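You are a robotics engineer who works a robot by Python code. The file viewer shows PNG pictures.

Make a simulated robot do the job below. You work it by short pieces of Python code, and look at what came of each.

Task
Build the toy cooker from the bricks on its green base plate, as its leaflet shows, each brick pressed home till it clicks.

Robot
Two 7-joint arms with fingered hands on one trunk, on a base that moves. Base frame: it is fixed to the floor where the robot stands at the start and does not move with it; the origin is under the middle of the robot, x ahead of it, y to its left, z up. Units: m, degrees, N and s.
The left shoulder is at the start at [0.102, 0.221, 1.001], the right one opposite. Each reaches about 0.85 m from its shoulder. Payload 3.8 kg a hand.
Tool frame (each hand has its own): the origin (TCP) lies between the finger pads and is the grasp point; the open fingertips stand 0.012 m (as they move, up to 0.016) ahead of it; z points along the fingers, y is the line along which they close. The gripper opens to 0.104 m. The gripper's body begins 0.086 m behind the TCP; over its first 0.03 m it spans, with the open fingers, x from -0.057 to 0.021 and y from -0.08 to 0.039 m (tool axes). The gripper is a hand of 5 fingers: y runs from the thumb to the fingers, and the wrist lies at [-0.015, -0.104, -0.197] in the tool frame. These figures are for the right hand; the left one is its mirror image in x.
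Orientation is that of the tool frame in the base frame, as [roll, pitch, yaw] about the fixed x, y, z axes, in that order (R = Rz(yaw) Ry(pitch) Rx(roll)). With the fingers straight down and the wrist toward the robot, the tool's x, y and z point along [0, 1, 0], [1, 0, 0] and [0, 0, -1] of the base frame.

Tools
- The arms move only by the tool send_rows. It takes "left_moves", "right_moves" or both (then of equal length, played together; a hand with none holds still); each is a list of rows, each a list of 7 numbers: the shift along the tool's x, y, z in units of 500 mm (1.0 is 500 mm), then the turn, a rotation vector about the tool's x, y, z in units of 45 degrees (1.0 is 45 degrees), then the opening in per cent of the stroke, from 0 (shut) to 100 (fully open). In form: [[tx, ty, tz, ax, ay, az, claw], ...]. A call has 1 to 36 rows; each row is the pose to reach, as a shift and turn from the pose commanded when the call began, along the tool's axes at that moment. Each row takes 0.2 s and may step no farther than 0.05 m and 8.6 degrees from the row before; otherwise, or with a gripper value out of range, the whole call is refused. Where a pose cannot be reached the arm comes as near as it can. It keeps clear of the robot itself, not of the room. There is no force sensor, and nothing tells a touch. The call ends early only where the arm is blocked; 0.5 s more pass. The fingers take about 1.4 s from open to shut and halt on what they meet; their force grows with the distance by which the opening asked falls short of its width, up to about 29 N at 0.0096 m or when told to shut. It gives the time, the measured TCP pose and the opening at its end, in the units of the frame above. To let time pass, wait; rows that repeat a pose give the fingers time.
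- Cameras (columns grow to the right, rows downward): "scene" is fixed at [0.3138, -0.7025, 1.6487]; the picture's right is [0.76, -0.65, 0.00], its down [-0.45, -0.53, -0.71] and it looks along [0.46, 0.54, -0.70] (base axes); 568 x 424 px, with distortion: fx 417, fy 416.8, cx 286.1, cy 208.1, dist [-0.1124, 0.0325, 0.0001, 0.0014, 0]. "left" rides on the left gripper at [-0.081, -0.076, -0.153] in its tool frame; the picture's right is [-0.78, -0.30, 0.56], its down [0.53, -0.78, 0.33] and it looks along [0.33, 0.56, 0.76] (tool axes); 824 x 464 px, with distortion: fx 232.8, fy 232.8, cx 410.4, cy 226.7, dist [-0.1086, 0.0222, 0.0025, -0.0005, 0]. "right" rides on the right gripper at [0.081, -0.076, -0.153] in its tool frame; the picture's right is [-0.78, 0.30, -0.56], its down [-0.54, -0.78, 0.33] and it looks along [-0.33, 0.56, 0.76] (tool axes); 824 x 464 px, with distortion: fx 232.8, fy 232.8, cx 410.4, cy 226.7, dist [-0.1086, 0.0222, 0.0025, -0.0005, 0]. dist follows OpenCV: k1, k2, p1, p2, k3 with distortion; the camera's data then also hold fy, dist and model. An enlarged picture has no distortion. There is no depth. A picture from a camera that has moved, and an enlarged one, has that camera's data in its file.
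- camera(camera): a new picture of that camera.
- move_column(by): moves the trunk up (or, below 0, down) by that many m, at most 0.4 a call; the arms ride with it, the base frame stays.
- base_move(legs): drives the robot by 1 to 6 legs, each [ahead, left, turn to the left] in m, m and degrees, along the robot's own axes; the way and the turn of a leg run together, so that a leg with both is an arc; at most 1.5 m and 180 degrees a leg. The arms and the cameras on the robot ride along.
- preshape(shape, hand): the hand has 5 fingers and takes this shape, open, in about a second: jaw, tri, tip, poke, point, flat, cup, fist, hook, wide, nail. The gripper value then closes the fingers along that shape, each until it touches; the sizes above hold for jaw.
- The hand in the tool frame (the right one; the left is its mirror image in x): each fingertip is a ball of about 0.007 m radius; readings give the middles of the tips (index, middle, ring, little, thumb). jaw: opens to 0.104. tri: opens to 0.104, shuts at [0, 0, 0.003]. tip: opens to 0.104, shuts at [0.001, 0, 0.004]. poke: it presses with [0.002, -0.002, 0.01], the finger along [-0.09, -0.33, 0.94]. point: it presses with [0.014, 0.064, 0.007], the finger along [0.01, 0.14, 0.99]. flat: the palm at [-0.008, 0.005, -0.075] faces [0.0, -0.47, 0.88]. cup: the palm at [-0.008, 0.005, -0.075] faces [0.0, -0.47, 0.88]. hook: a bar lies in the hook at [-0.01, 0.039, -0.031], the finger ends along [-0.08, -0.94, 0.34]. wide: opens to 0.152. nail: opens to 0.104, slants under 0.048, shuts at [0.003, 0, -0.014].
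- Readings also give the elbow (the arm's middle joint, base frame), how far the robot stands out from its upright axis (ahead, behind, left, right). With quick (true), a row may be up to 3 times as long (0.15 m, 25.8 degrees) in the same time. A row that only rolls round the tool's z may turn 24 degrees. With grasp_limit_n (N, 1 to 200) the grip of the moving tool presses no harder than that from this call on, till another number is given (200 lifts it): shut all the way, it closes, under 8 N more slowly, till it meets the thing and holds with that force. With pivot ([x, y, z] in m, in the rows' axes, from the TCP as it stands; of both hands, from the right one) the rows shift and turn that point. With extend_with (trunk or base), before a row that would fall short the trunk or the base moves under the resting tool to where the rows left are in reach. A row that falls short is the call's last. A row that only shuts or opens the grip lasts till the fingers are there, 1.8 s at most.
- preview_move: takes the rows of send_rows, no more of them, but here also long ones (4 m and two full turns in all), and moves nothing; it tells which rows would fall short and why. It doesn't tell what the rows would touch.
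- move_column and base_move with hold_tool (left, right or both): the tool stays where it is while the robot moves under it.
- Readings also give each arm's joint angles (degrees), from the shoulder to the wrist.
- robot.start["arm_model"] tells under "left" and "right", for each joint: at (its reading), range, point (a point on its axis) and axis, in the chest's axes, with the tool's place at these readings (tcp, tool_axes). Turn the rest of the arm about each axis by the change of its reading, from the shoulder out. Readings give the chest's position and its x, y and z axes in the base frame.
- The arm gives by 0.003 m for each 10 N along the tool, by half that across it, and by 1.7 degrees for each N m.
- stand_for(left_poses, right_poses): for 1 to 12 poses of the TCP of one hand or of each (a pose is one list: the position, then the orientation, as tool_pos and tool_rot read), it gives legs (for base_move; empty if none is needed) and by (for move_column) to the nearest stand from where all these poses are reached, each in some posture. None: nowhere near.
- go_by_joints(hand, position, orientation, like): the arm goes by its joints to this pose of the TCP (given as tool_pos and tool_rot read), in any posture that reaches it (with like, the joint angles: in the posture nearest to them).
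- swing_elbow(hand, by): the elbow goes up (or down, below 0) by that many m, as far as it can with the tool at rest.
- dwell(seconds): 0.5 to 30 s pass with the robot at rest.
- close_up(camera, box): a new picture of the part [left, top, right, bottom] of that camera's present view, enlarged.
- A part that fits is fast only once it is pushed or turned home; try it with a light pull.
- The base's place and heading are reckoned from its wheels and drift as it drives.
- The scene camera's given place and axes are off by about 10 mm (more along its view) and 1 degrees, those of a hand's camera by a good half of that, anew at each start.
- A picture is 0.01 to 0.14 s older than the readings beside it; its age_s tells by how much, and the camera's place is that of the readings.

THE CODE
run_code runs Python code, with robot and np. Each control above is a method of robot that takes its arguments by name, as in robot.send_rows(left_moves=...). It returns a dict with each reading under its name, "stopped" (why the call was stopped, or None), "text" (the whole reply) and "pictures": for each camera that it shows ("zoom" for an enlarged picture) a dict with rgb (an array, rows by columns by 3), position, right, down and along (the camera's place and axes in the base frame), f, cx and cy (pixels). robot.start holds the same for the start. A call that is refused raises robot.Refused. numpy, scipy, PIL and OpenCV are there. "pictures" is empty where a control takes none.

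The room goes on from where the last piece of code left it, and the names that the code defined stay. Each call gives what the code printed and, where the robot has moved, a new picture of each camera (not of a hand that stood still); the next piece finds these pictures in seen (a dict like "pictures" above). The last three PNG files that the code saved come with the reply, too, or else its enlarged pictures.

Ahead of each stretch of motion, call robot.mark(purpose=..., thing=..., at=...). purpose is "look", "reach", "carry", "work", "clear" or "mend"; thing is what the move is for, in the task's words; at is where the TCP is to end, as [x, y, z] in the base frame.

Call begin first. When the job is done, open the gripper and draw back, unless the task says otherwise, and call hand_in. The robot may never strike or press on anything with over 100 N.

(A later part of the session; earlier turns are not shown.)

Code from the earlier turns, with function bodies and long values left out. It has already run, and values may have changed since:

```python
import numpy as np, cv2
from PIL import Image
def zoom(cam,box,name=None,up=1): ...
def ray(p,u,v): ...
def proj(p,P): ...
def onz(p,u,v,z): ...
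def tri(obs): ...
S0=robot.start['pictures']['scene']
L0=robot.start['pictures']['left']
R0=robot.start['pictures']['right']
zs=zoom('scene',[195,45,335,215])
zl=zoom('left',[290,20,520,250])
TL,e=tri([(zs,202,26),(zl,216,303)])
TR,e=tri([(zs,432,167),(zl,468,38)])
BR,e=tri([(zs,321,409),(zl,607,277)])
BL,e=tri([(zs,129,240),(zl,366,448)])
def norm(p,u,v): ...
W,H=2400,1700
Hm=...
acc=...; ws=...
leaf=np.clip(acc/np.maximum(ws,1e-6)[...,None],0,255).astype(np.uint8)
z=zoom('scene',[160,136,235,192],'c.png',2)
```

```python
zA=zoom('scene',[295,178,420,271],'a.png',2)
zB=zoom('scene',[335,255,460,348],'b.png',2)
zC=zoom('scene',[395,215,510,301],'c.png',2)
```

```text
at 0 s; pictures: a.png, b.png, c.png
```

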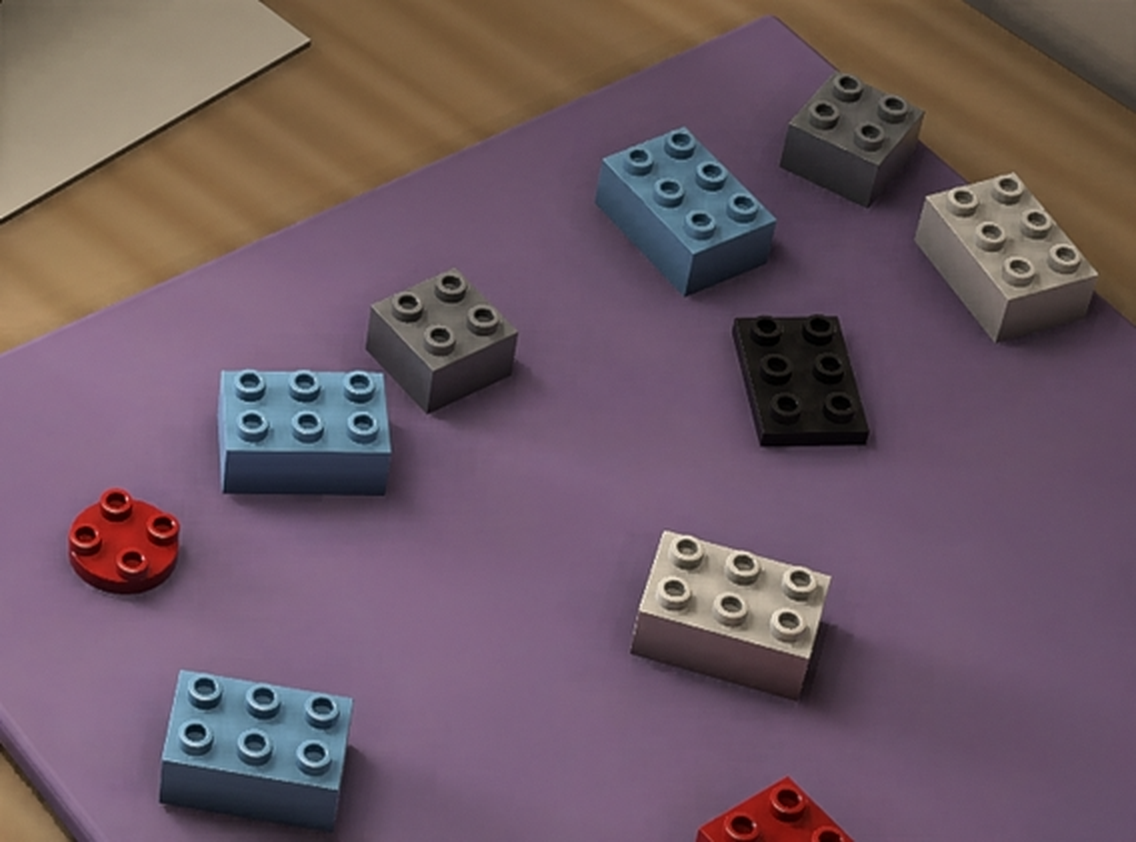

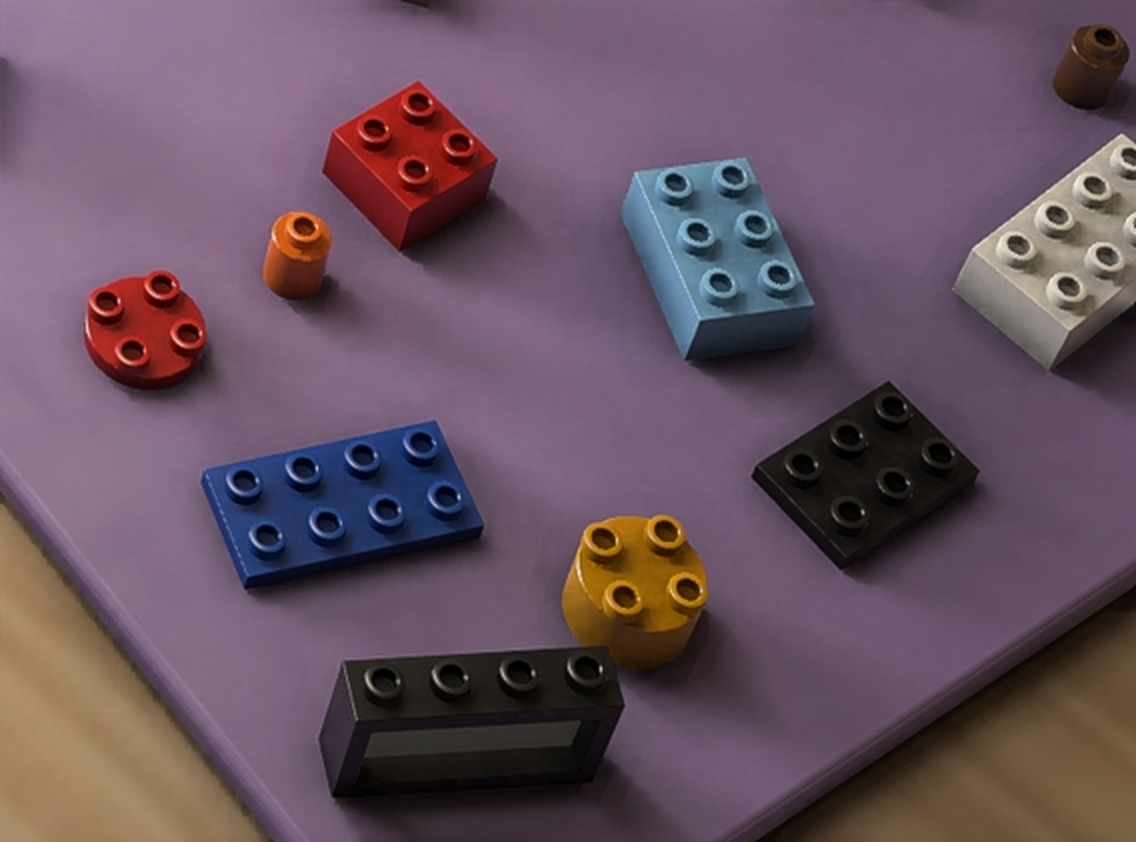

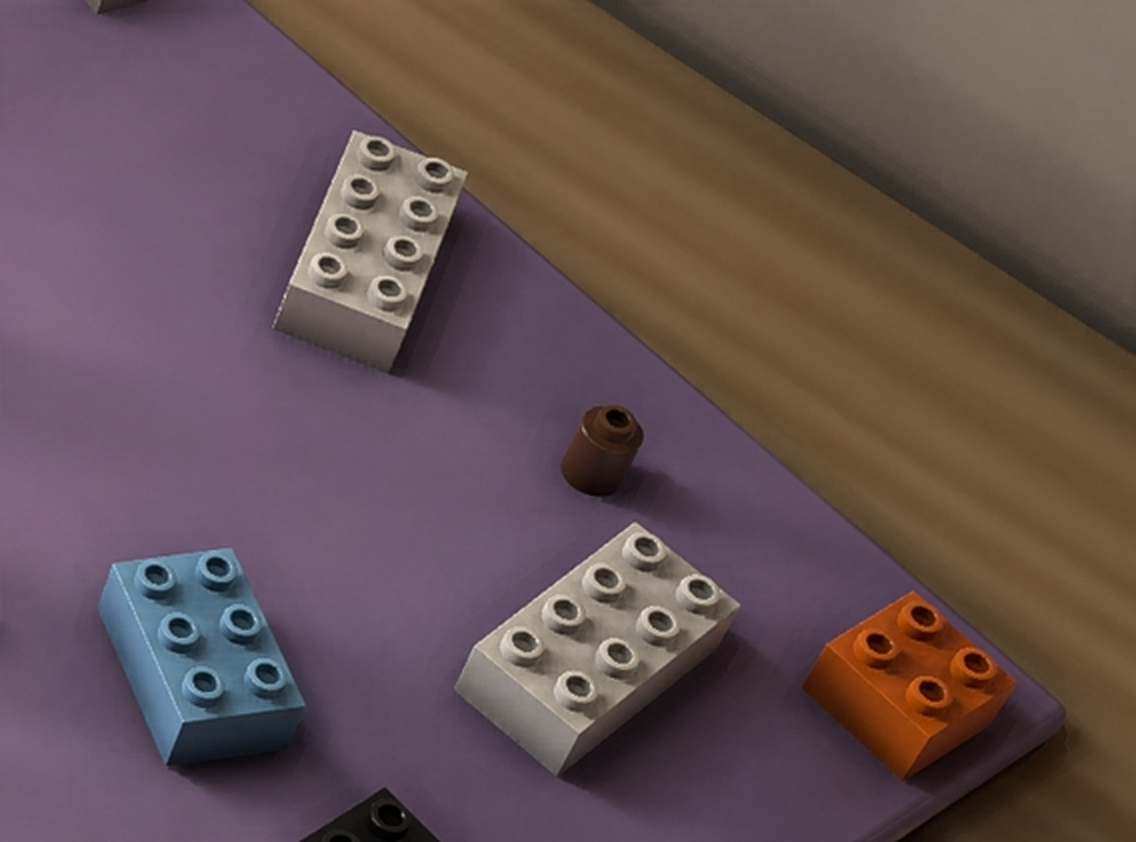

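```python
zP=z
from scipy.optimize import least_squares
from scipy.spatial.transform import Rotation as Rot
PIT=0.016
def ring(nx,ny):
    # perimeter order: nx along local x
    if ny==1: return np.array([[(i-(nx-1)/2)*PIT,0] for i in range(nx)])
    return np.array([[(i-(nx-1)/2)*PIT,PIT/2] for i in range(nx)]+[[(i-(nx-1)/2)*PIT,-PIT/2] for i in range(nx-1,-1,-1)])
raw={
'greyF':(zA,2,2,1,[(847,85),(892,106),(869,133),(823,112)]),
'blueA':(zA,3,2,1,[(680,141),(711,174),(742,206),(700,222),(668,190),(637,159)]),
'w23F':(zA,3,2,1,[(1007,186),(1036,221),(1065,257),(1019,268),(990,234),(962,200)]),
'blackA':(zA,3,2,1/3,[(818,327),(829,366),(840,406),(787,406),(776,366),(765,328)]),
'greyN':(zA,2,2,1,[(450,285),(483,318),(439,337),(406,304)]),
'blueB':(zA,3,2,1,[(249,383),(304,384),(359,384),(363,425),(307,425),(252,424)]),
'redA':(zA,2,2,1/3,[(115,501),(163,526),(132,562),(85,537)]),
'w23M':(zA,3,2,1,[(686,549),(743,566),(799,582),(789,624),(731,607),(674,591)]),
'blueC':(zA,3,2,1,[(204,689),(262,699),(322,709),(314,755),(255,745),(195,735)]),
'red22':(zB,2,2,1,[(417,102),(458,144),(414,171),(373,130)]),
'or11':(zB,1,1,1,[(303,226)]),
'redB':(zB,2,2,1/3,[(105,302),(161,286),(188,335),(132,352)]),
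'blueD':(zB,3,2,1,[(732,176),(754,226),(777,276),(719,286),(696,234),(674,185)]),
'navy':(zB,4,2,1/3,[(243,483),(303,470),(362,457),(421,444),(445,497),(386,511),(326,524),(266,538)]),
'yellow':(zB,2,2,1,[(602,540),(665,533),(688,591),(623,598)]),
'blackB':(zB,3,2,1/3,[(801,466),(848,437),(891,408),(939,454),(894,483),(848,512)]),
'window':(zB,4,1,2,[(383,682),(451,678),(518,674),(586,670)]),
'w24A':(zC,4,2,1,[(435,171),(420,210),(404,249),(388,290),(328,267),(344,228),(360,189),(376,150)]),
'brown':(zC,1,1,1,[(617,417)]),
'w24B':(zC,4,2,1,[(699,591),(659,623),(618,656),(576,690),(522,645),(564,611),(605,580),(645,549)]),
'or22':(zC,2,2,1,[(920,617),(974,665),(931,693),(877,645)]),
}
def R2(a): 
    a=np.radians(a);return np.array([[np.cos(a),-np.sin(a)],[np.sin(a),np.cos(a)]])
def fit1(p,loc,px,zfix=None):
    px=(np.array(px,float)+.5)/2-.5
    c=onz(p,*px.mean(0),0.83)
    best=None
    for a0 in (0,90,180,270):
        def f(x):
            P=np.c_[loc@R2(x[2]).T+x[:2],np.full(len(loc),x[3] if zfix is None else zfix)]
            return np.r_[(proj(p,P)-px).ravel(),1e-3*(x[3]-.83),1e-6*(x[2]-a0)]
        s=least_squares(f,[c[0],c[1],a0,.83])
        if best is None or s.cost<best.cost: best=s
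    return best.x,np.sqrt(2*best.cost/len(px))
for k,(p,nx,ny,h,px) in raw.items():
    x,e=fit1(p,ring(nx,ny),px);print(k,np.round(x,4),round(e,2))
loc=np.array([[-2.5,3.5],[2.5,3.5],[2.5,-3.5],[-2.5,-3.5]])*PIT
print(fit1(zP,loc,[(219,345),(548,200),(825,456),(486,614)]))
zRm=zoom('right',[300,55,480,235],'a.png',2)
zLm=zoom('left',[480,0,760,150],'b.png',2)
zLp=zoom('left',[370,215,470,285],'c.png',2)
```

```text
greyF [ 1.107600e+00 -2.265000e-01  2.819996e+02  8.598000e-01] 0.15
blueA [ 1.028900e+00 -2.229000e-01  2.572648e+02  8.733000e-01] 0.35
w23F [  1.089   -0.2985 249.7826   0.872 ] 0.39
blackA [  1.0093  -0.2872 231.3864   0.8565] 0.39
greyN [ 9.327000e-01 -2.126000e-01  2.603466e+02  8.724000e-01] 0.22
blueB [  0.8788  -0.2098 -41.127    0.8672] 0.26
redA [ 8.068000e-01 -2.106000e-01  2.847197e+02  8.653000e-01] 0.34
w23M [  0.9226  -0.335  298.437    0.8646] 0.47
blueC [ 7.894000e-01 -2.829000e-01  3.076576e+02  8.634000e-01] 0.26
red22 [  0.8615  -0.402  263.1646   0.8722] 0.41
or11 [ 0.8444 -0.3855  0.      0.83  ] 0.0
redB [  0.7731  -0.3896 -21.4349   0.8584] 0.19
blueD [  0.9038  -0.4721 238.3149   0.8666] 0.47
navy [  0.7791  -0.4534 -26.7975   0.8486] 0.26
yellow [  0.8094  -0.5194 -33.4079   0.8648] 0.21
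blackB [ 0.888  -0.5339 -8.5627  0.848 ] 0.37
window [  0.7502  -0.5161 -36.7544   0.8765] 0.12
w24A [  1.045   -0.4218 200.345    0.8691] 0.23
brown [ 1.07   -0.4904  0.      0.83  ] 0.0
w24B [  0.9792  -0.5346 176.1346   0.8681] 0.39
or22 [  1.0327  -0.5892 260.7812   0.8624] 0.42
(array([ 0.75414186,  0.25618365, -1.35792087,  0.85029739]), np.float64(0.9947663744595708))
at 0 s; pictures: a.png, b.png, c.png
```

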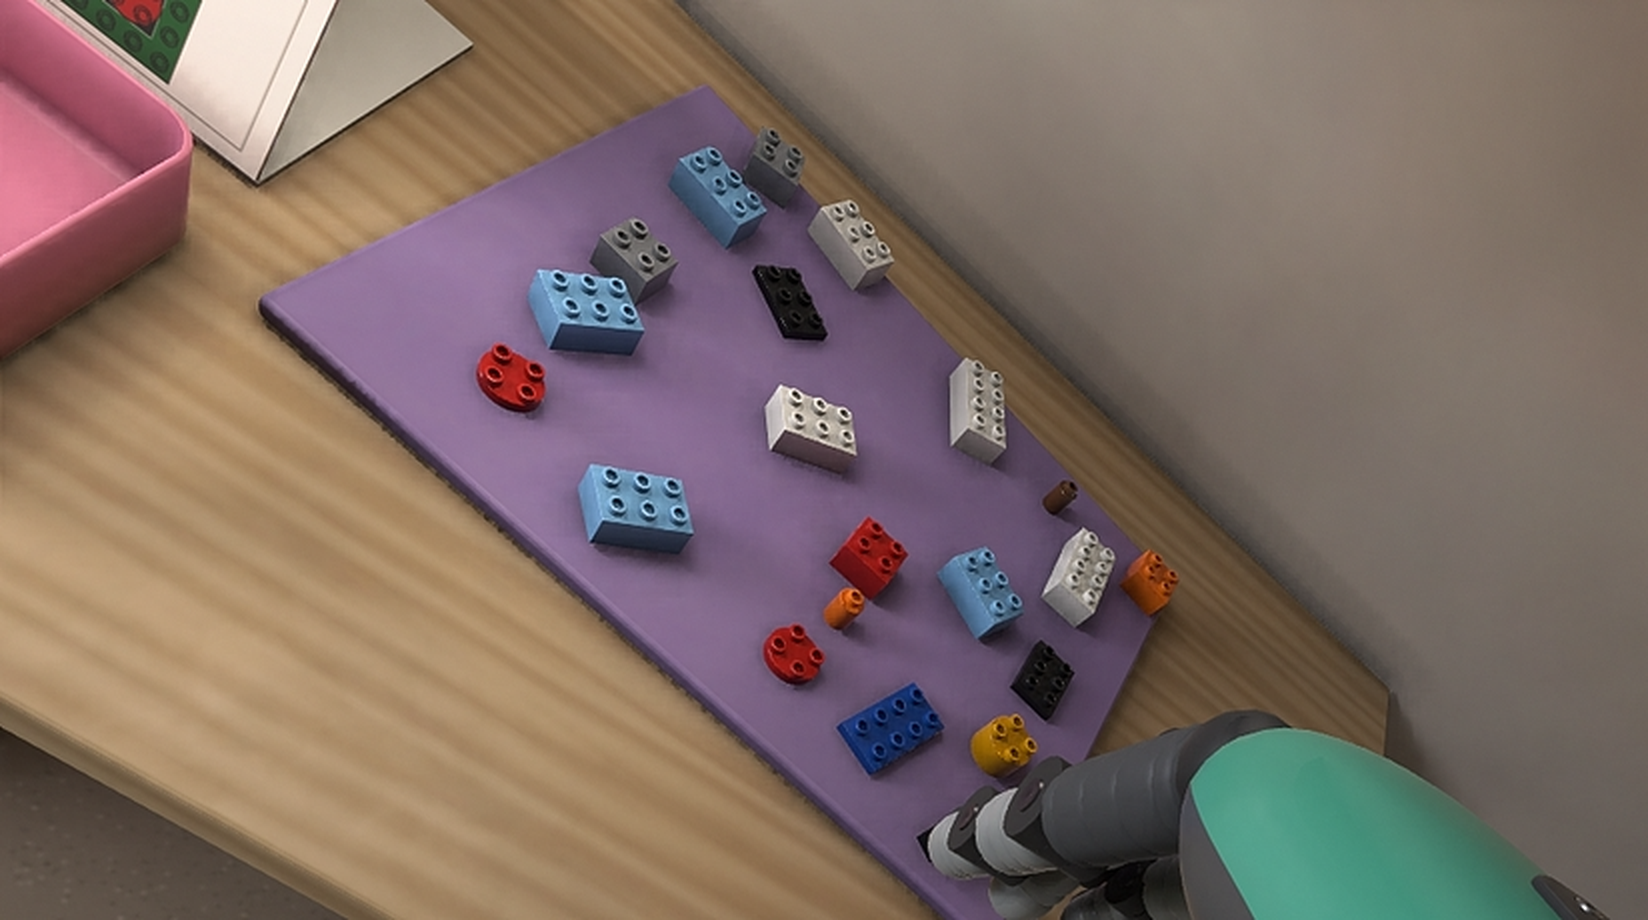

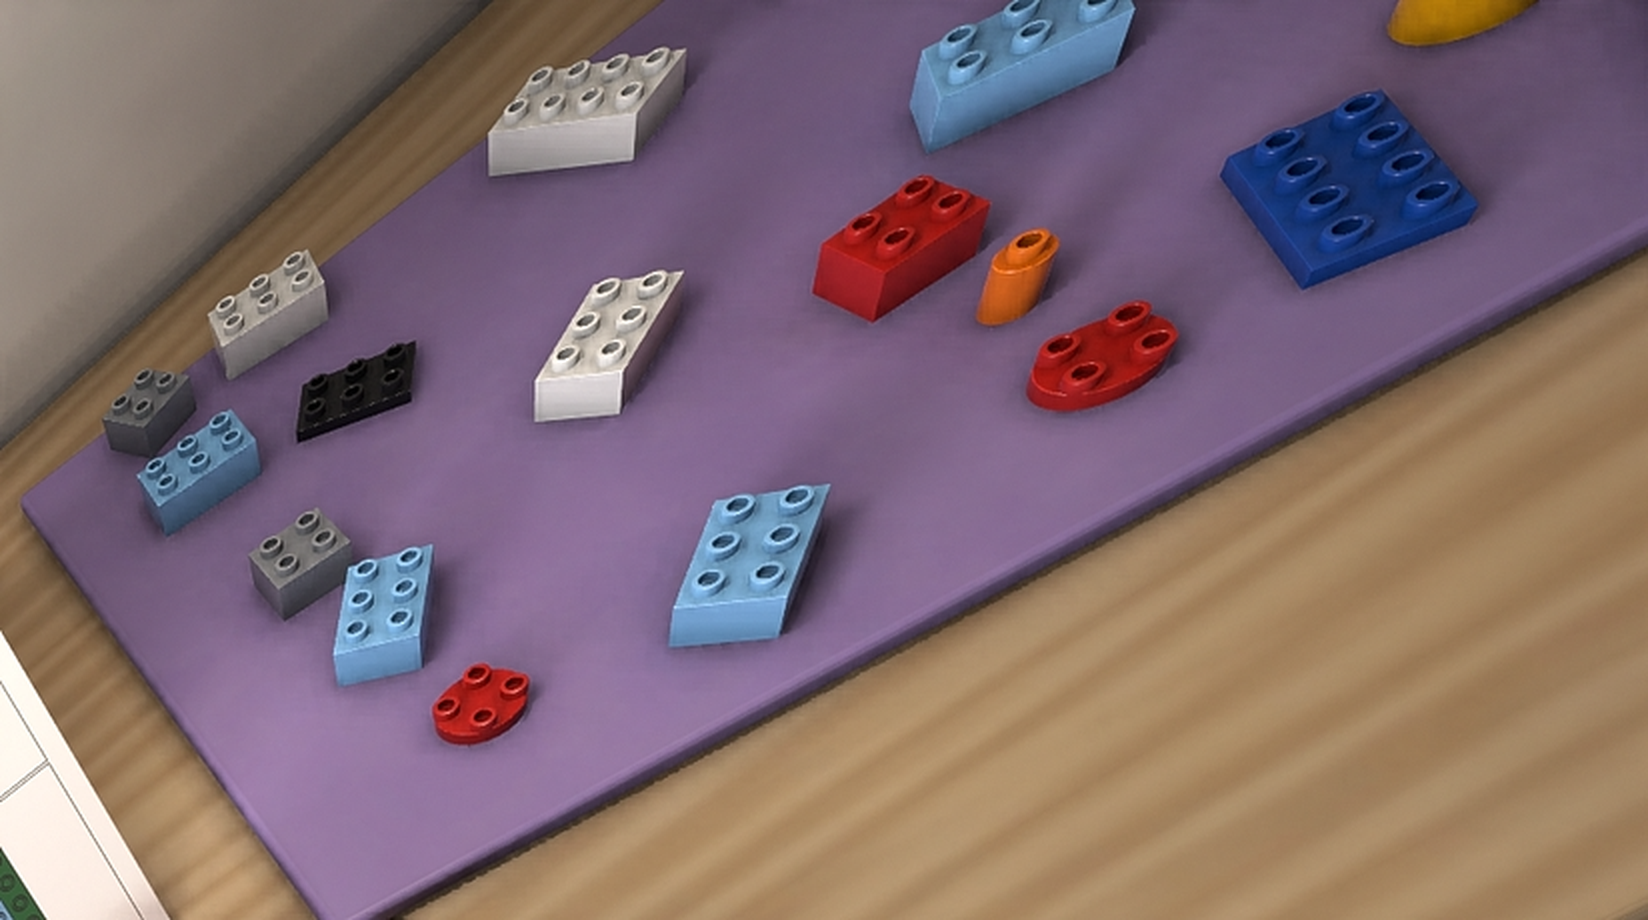

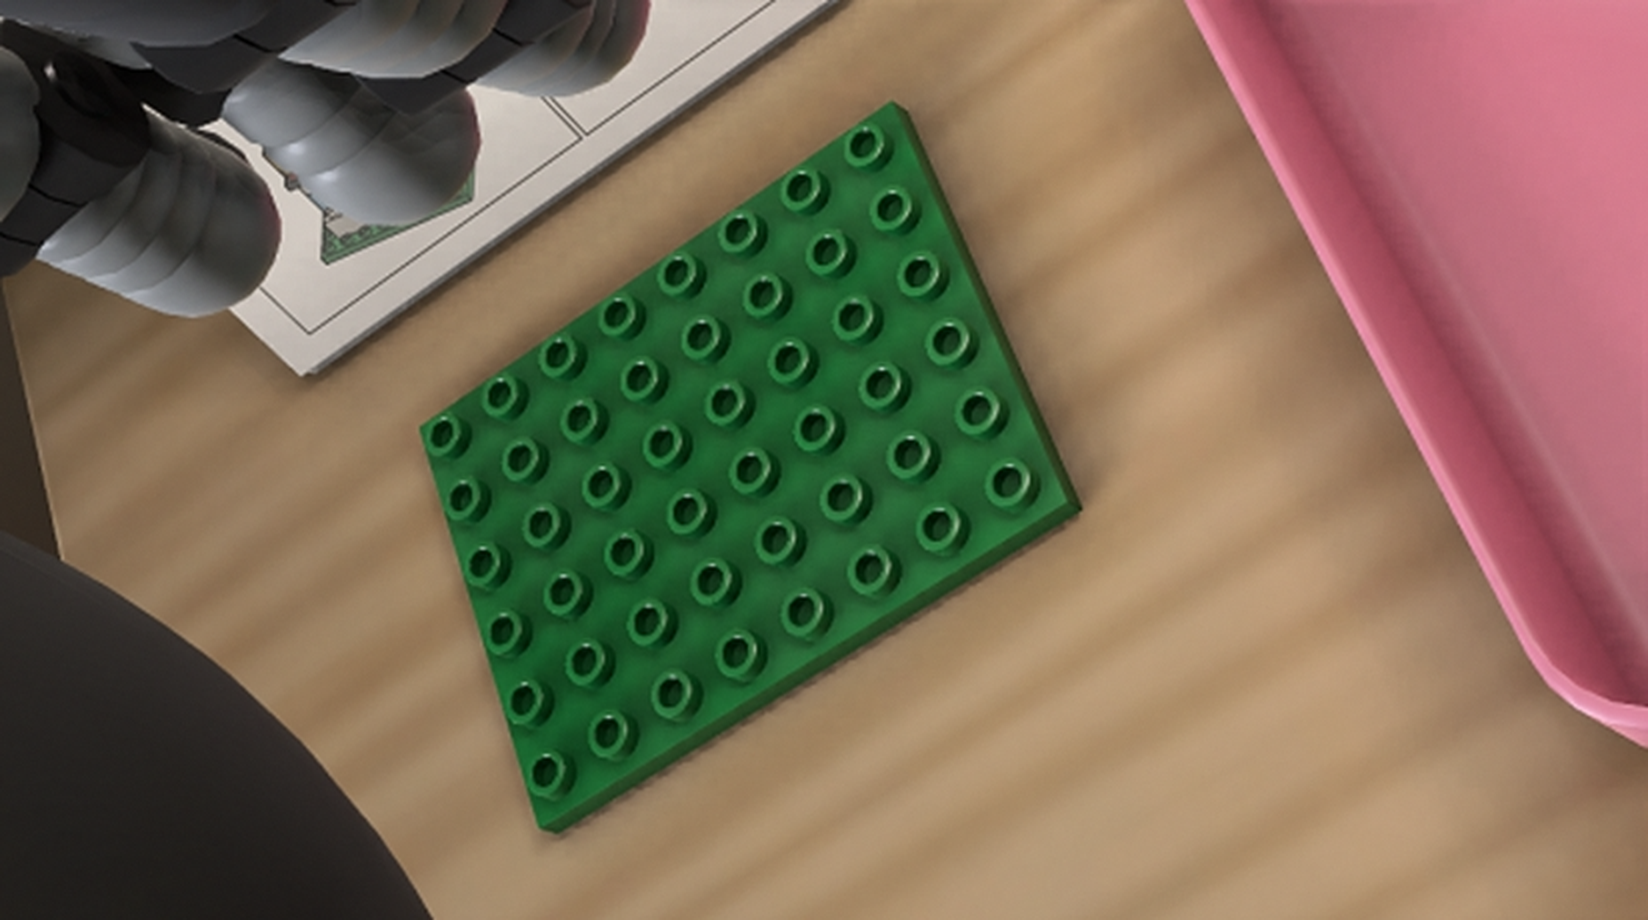

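```python
BH=0.0192; SH=0.0045
SPEC={k:(v[1],v[2],v[3]) for k,v in raw.items()}
def studs(k):
    if k=='plate': return np.array([[(j-2.5)*PIT,(3.5-i)*PIT] for i in range(8) for j in range(6)])
    return ring(*SPEC[k][:2])
def h2(px): return (np.array(px,float)+.5)/2-.5
for p in (zA,zB,zC,zP): p['cam']='scene'
zRm['cam']='right';zLm['cam']='left';zLp['cam']='left'
OBS=[]
for k,(p,nx,ny,h,px) in raw.items(): OBS.append((p,k,ring(nx,ny),h2(px)))
OBS.append((zP,'plate',loc,h2([(219,345),(548,200),(825,456),(486,614)])))
OBS.append((zLp,'plate',loc,h2([(547,773),(444,435),(866,145),(1011,483)])))
for k,px in {'blueC':[(611,475),(641,480),(672,485),(679,514),(648,509),(617,504)],'blueB':[(559,277),(587,280),(615,284),(628,311),(599,307),(571,304)],'redA':[(501,352),(533,368),(526,391),(493,373)],'w23M':[(795,395),(820,404),(844,412),(846,436),(822,427),(797,418)],'navy':[(863,724),(881,714),(899,703),(916,693),(932,719),(915,729),(898,740),(880,750)],'yellow':[(1002,730),(1017,721),(1031,745),(1015,753)],'greyN':[(637,227),(661,249),(646,259),(621,237)],'brown':[(1071,486)],'or11':[(853,595)]}.items():
    OBS.append((zRm,k,studs(k),h2(px)))
for k,px in {'blueC':[(708,580),(722,542),(737,507),(797,498),(782,535),(767,572)],'navy':[(1347,229),(1324,198),(1301,169),(1279,141),(1360,106),(1384,134),(1408,163),(1432,193)],'w24A':[(540,76),(578,70),(616,64),(655,58),(629,93),(590,98),(552,103),(515,109)],'blueA':[(154,466),(187,444),(220,422),(232,437),(199,459),(166,482)],'or11':[(1029,241)]}.items():
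    OBS.append((zLm,k,studs(k),h2(px)))
def corr(p,d):
    M=np.array([p['right'],p['down'],p['along']],float).T
    U,_,Vt=np.linalg.svd(M);M=U@Vt
    q=dict(p);q['position']=np.array(p['position'])+M@d[:3]
    M2=M@Rot.from_rotvec(d[3:6]).as_matrix()
    q['right'],q['down'],q['along']=M2.T
    return q
names=list(raw)+['plate']
x0=[]
for k in names:
    if k=='plate': x0+= [0.754,0.256,-1.3]
    else:
        p,nx,ny,h,px=raw[k]; x,e=fit1(p,ring(nx,ny),px,zfix=0.843+h*BH+SH); x0+=list(x[:3])
x0=np.r_[x0,np.zeros(18),0.843,0.838,1.0,BH/3]
n=len(names)*3
def res(x):
    D=dict(zip(['scene','left','right'],x[n:n+18].reshape(3,6)))
    r=[]
    for p,k,l,px in OBS:
        o=x[3*names.index(k):][:3]
        if k=='plate': zz=x[n+19]+x[n+21]+SH
        else: zz=x[n+18]+(SPEC[k][2]*BH*x[n+20] if SPEC[k][2]>=1 else x[n+21])+SH
        P=np.c_[(l*x[n+20])@R2(o[2]).T+o[:2],np.full(len(l),zz)]
        r.append((proj(corr(p,D[p['cam']]),P)-px).ravel()/0.4)
    r+= [D['scene']/np.r_[.007,.007,.015,np.radians([.7]*3)],D['left']/np.r_[[.004]*3,np.radians([.4]*3)],D['right']/np.r_[[.004]*3,np.radians([.4]*3)],1e-3*(x[2:n:3]-x0[2:n:3])]
    return np.concatenate(r)
s=least_squares(res,x0,x_scale='jac');x=s.x
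print(np.sqrt(2*s.cost/len(s.fun)),x[n+18:],np.sqrt(np.diag(np.linalg.inv(s.jac.T@s.jac)))[n+18:])
CAL=dict(zip(['scene','left','right'],x[n:n+18].reshape(3,6)))
for c in CAL: print(c,np.round(CAL[c][:3]*1e3,1),np.round(np.degrees(CAL[c][3:]),2))
POS={k:x[3*i:3*i+3].copy() for i,k in enumerate(names)}
for k in names: print(k,np.round(POS[k],4))
Sc=corr(S0,CAL['scene']);Lc=corr(L0,CAL['left']);Rc=corr(R0,CAL['right'])
for nm,p in (('a',Sc),('b',Lc),('c',Rc)): Image.fromarray(p['rgb']).resize((p['rgb'].shape[1]*2,p['rgb'].shape[0]*2),Image.LANCZOS).save(nm+'.png')
```

```text
0.723372311207616 [0.82872726 0.81722984 1.00572598 0.00636163] [0.00614096 0.00631739 0.01222898 0.00019209]
scene [ 2.7  1.7 -1.9] [-0.67 -0.64 -0.91]
left [1.7 1.5 0.9] [ 0.43 -0.46  0.41]
right [ 0.6 -2.1 -1.8] [ 0.25  0.9  -0.14]
greyF [ 1.093000e+00 -2.252000e-01  2.832321e+02]
blueA [ 1.027100e+00 -2.144000e-01  2.586165e+02]
w23F [  1.0887  -0.2905 251.1843]
blackA [  1.0054  -0.282  232.6337]
greyN [ 9.287000e-01 -2.062000e-01  2.622007e+02]
blueB [  0.8706  -0.2074 -39.8261]
redA [ 8.047000e-01 -2.028000e-01  2.859973e+02]
w23M [  0.9159  -0.3335 299.8363]
blueC [ 7.803000e-01 -2.843000e-01  3.088798e+02]
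red22 [  0.8618  -0.3987 264.3751]
or11 [ 0.8163 -0.3996  0.    ]
redB [  0.7711  -0.3883 -20.2494]
blueD [  0.9023  -0.4709 239.6226]
navy [  0.7732  -0.4559 -25.87  ]
yellow [  0.8073  -0.5208 -31.9823]
blackB [ 0.8839 -0.5349 -7.4167]
window [  0.7435  -0.52   -35.5365]
w24A [  1.0452  -0.4167 201.2245]
brown [ 1.0362 -0.4966 -0.    ]
w24B [  0.9813  -0.5321 177.1958]
or22 [  1.0317  -0.5873 262.0379]
plate [ 0.7372  0.2628 -0.1562]
at 0 s; pictures: a.png, b.png, c.png
```

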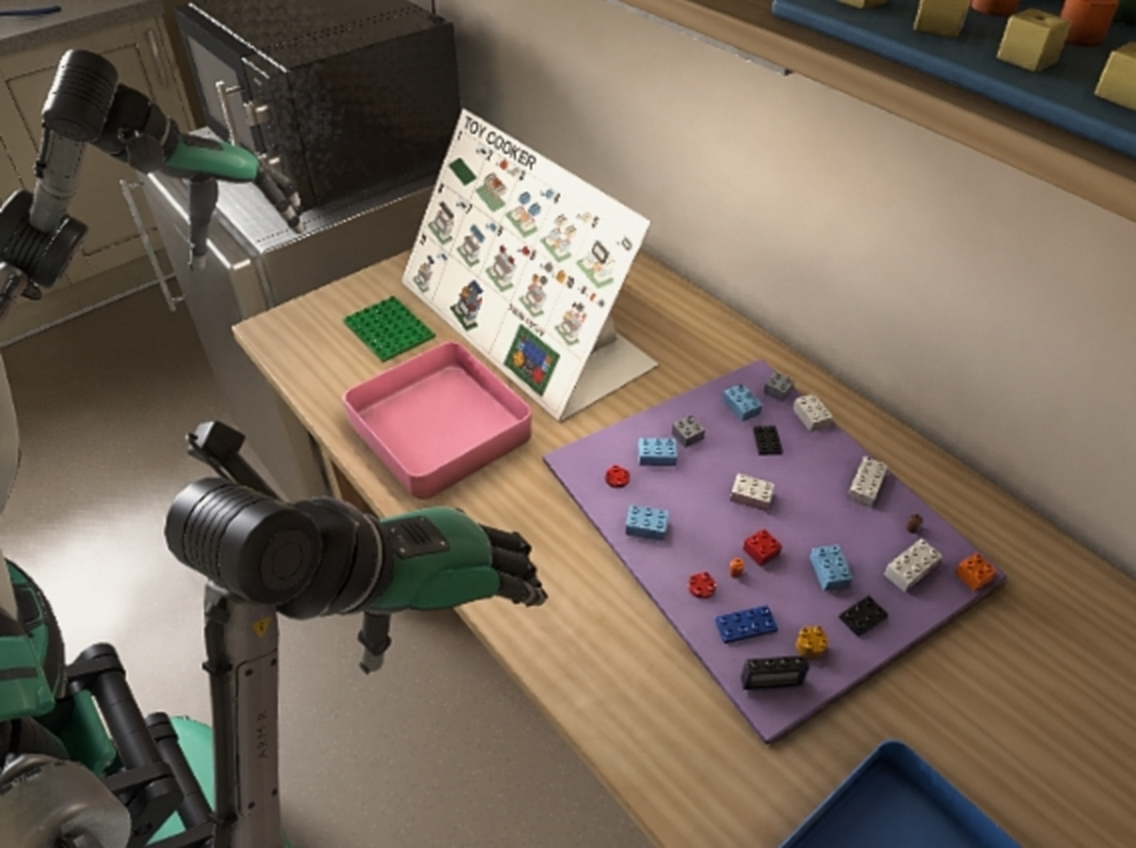

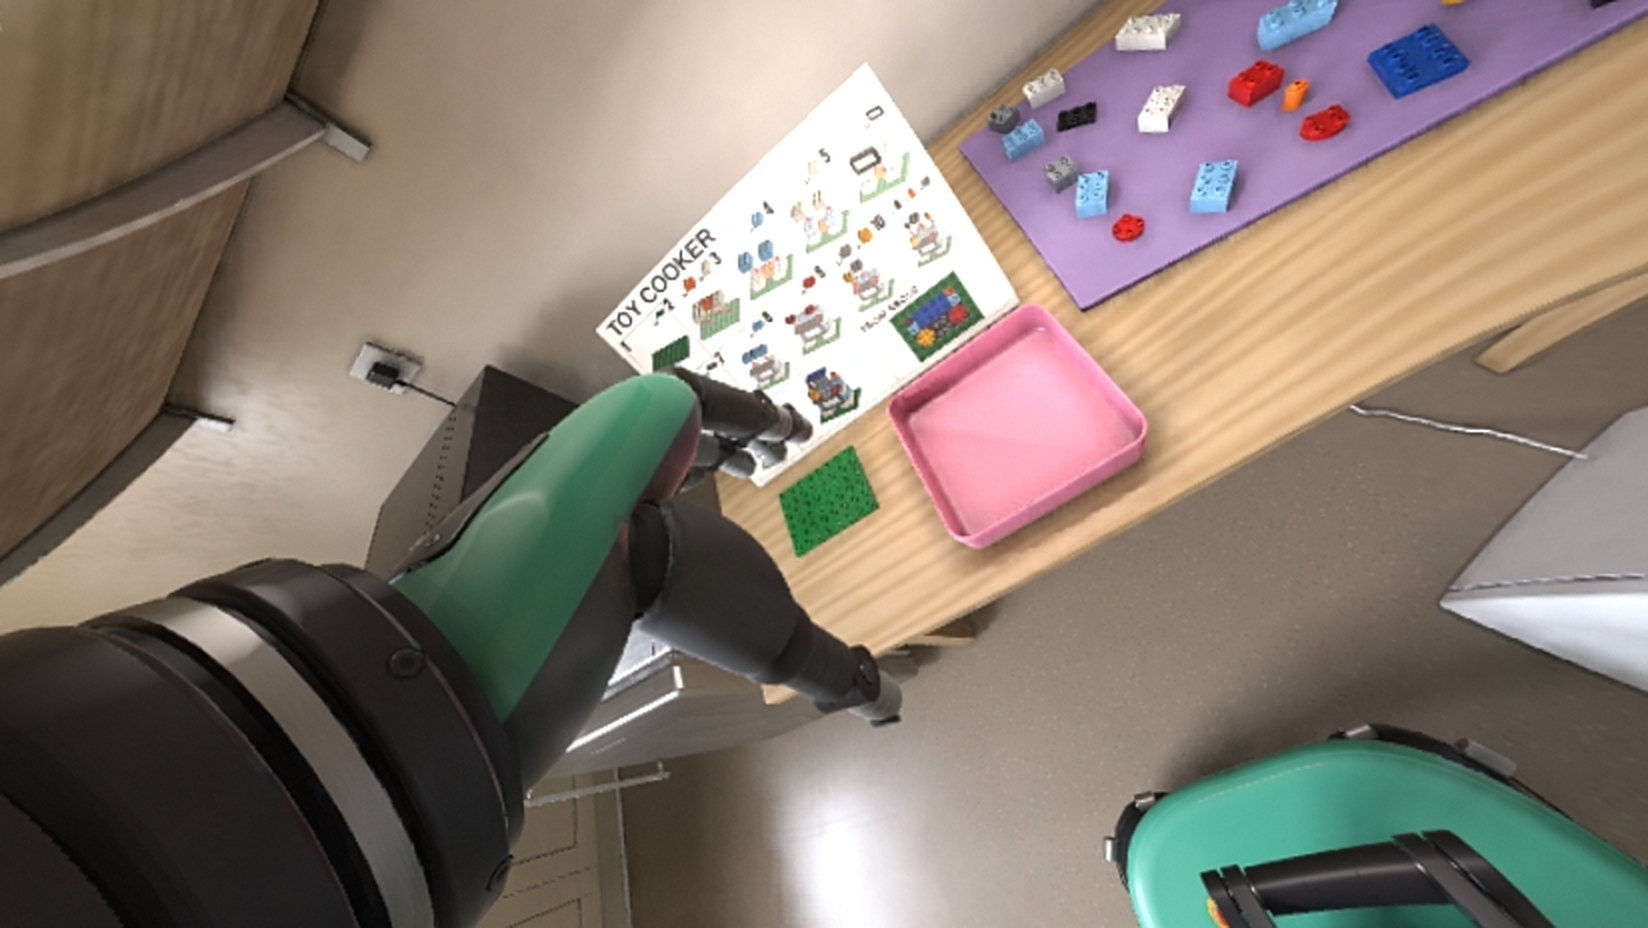

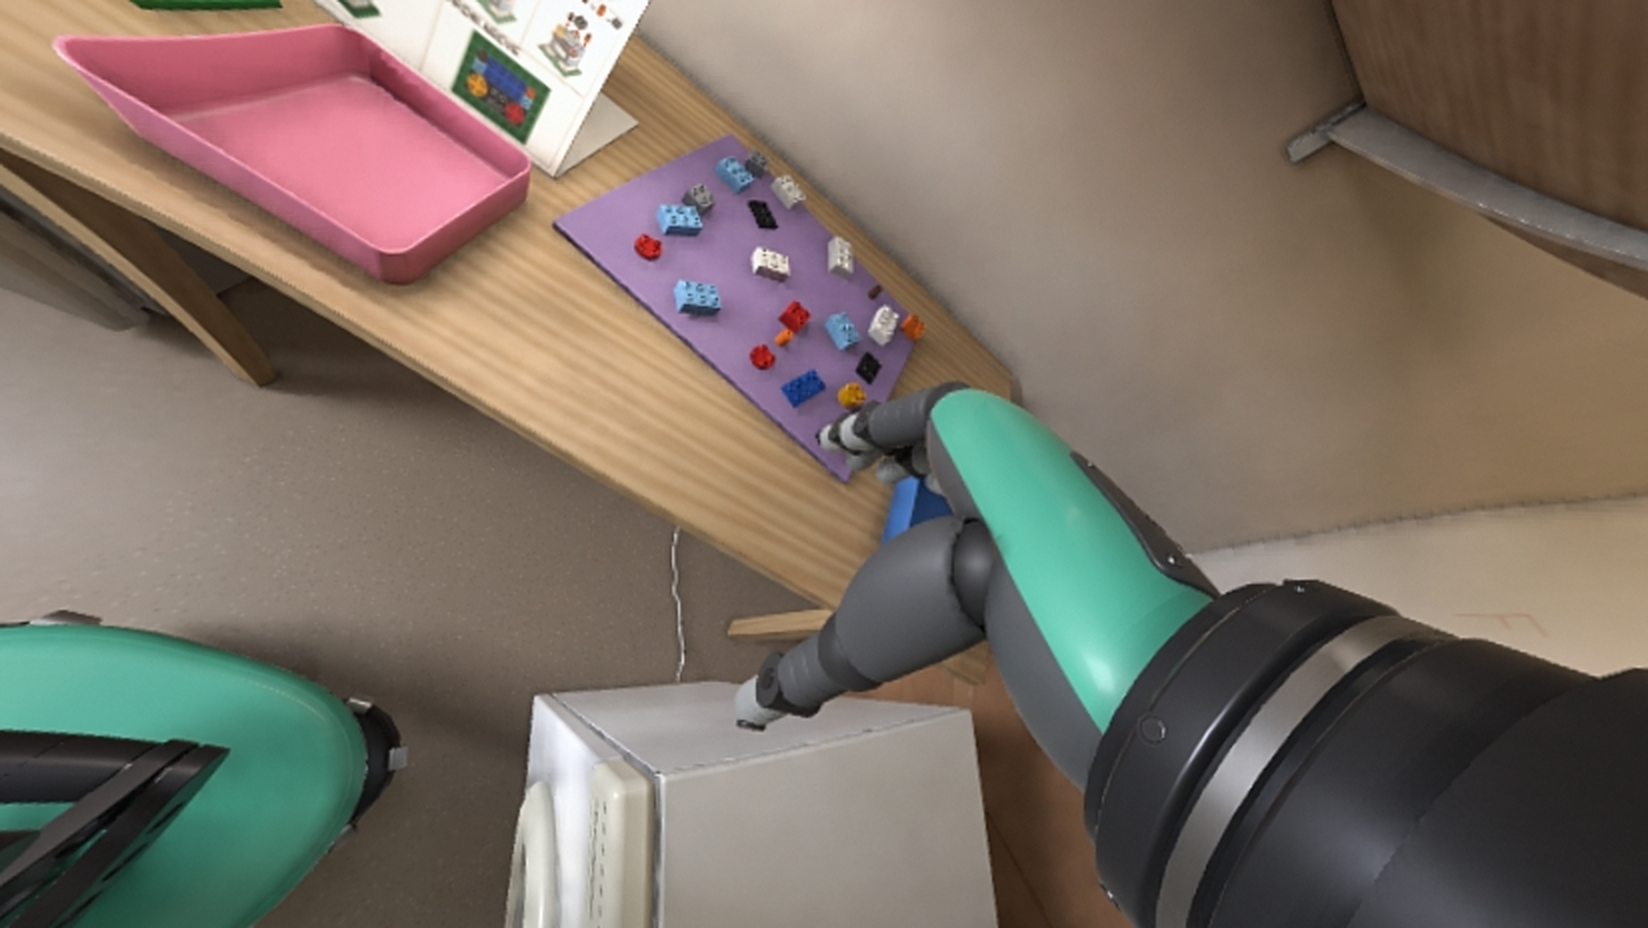

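```python
zt=0.82
def P2(p,u,v,z): return np.round(onz(p,u/2,v/2,z),3)
def T2(*o): 
    X,e=tri([(p,u/2,v/2) for p,u,v in o]);return np.round(X,3),e
print('table edge',P2(Sc,233,327,zt),P2(Sc,460,605,zt),P2(Sc,640,830,zt),P2(Lc,765,690,zt),P2(Lc,1300,415,zt),P2(Rc,600,465,zt))
print('table back',P2(Sc,700,280,zt),P2(Sc,1100,550,zt))
print('tray',T2((Sc,345,398),(Lc,972,543),(Rc,60,42)),T2((Sc,452,343),(Lc,890,408),(Rc,338,27)),T2((Sc,530,412),(Lc,1032,308),(Rc,528,165)),T2((Sc,420,478),(Lc,1144,432),(Rc,397,252)))
print('leaflet',T2((Sc,463,110),(Lc,597,329)),T2((Sc,649,222),(Lc,866,63)),T2((Sc,558,420),(Lc,1020,303),(Rc,555,177)),T2((Sc,402,277),(Lc,758,487)))
print('leg L',P2(Lc,970,640,0),P2(Rc,268,385,0),'leg R',P2(Rc,728,632,0),P2(Lc,1490,370,0))
print('white box',T2((Lc,1440,603),(Rc,660,778)),P2(Rc,535,697,0),P2(Rc,730,682,0))
print('cord',P2(Rc,678,530,0),P2(Rc,680,680,0))
print('base',P2(Rc,405,757,0.15),P2(Rc,65,612,.15),P2(Lc,1110,850,.15),P2(Lc,1370,727,.15),P2(Lc,1480,745,.15))
for u,v in [(620,0),(1136,235),(790,72)]:
    o,d=ray(Sc,u/2,v/2);print('shelf',[np.round(o+d*(xx-o[0])/d[0],2) for xx in (0.8,0.9,1.0)])
for p,u,v in [(Lc,290,92),(Lc,165,405),(Rc,1362,100)]:
    o,d=ray(p,u/2,v/2);print('shelfwall',[np.round(o+d*(xx-o[0])/d[0],2) for xx in (1.2,1.25,1.3)])
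print('fridge',P2(Sc,262,250,0.87),P2(Sc,140,175,.87),T2((Sc,288,72),(Lc,600,600)))
poses=[[0.737,0.28,0.84,180,0,90],[0.737,0.28,0.99,180,0,90],[1.093,-.225,.845,180,0,90],[1.089,-.29,.845,180,0,90],[1.032,-.587,.845,180,0,82],[0.7435,-.52,.86,180,0,90]]
r=robot.stand_for(right_poses=poses);print(r['text'])
```

```text
table edge [0.545 0.429 0.82 ] [ 0.544 -0.226  0.82 ] [ 0.535 -0.543  0.82 ] [0.559 0.43  0.82 ] [ 0.551 -0.178  0.82 ] [ 0.548 -0.303  0.82 ]
table back [1.211 0.044 0.82 ] [ 1.203 -0.673  0.82 ]
tray (array([0.587, 0.11 , 0.875]), [0.0025, 0.0058, 0.0051]) (array([0.768, 0.123, 0.864]), [0.0022, 0.001, 0.003]) (array([ 0.77 , -0.064,  0.863]), [0.0021, 0.0008, 0.0014]) (array([ 0.597, -0.066,  0.861]), [0.0005, 0.0024, 0.0022])
leaflet (array([0.961, 0.346, 1.087]), [0.0004, 0.0004]) (array([ 0.963, -0.069,  1.085]), [0.0003, 0.0003]) (array([ 0.816, -0.068,  0.823]), [0.0013, 0.0014, 0.0021]) (array([0.816, 0.353, 0.831]), [0.0025, 0.0025])
leg L [0.626 0.401 0.   ] [ 0.636  0.377 -0.   ] leg R [ 0.631 -0.817  0.   ] [ 0.635 -0.814  0.   ]
white box (array([ 2.23 ,  6.823, 19.813]), [0.1162, 0.1162]) [ 0.316 -0.446  0.   ] [ 0.515 -0.877  0.   ]
cord [ 0.818 -0.562 -0.   ] [ 0.471 -0.744  0.   ]
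base [ 0.165 -0.285  0.15 ] [0.225 0.19  0.15 ] [0.155 0.281 0.15 ] [ 0.212 -0.195  0.15 ] [ 0.169 -0.283  0.15 ]
shelf [array([ 0.8 , -0.18,  1.42]), array([ 0.9 , -0.07,  1.37]), array([1.  , 0.04, 1.32])]
shelf [array([ 0.8 , -0.61,  1.41]), array([ 0.9 , -0.59,  1.36]), array([ 1.  , -0.57,  1.31])]
shelf [array([ 0.8 , -0.36,  1.41]), array([ 0.9 , -0.29,  1.37]), array([ 1.  , -0.21,  1.32])]
shelfwall [array([1.2 , 0.42, 1.43]), array([1.25, 0.45, 1.44]), array([1.3 , 0.47, 1.45])]
shelfwall [array([1.2 , 1.02, 1.43]), array([1.25, 1.09, 1.44]), array([1.3 , 1.16, 1.45])]
shelfwall [array([ 1.2 , -0.77,  1.43]), array([ 1.25, -0.79,  1.44]), array([ 1.3 , -0.82,  1.45])]
fridge [0.652 0.526 0.87 ] [0.573 0.938 0.87 ] (array([0.543, 0.09 , 1.291]), [0.07, 0.07])
legs: [[0.375, -0.075, 0.0], [0.0, 0.0, 30.0]]
by: 0.1
at 0 s; pictures: scene
```

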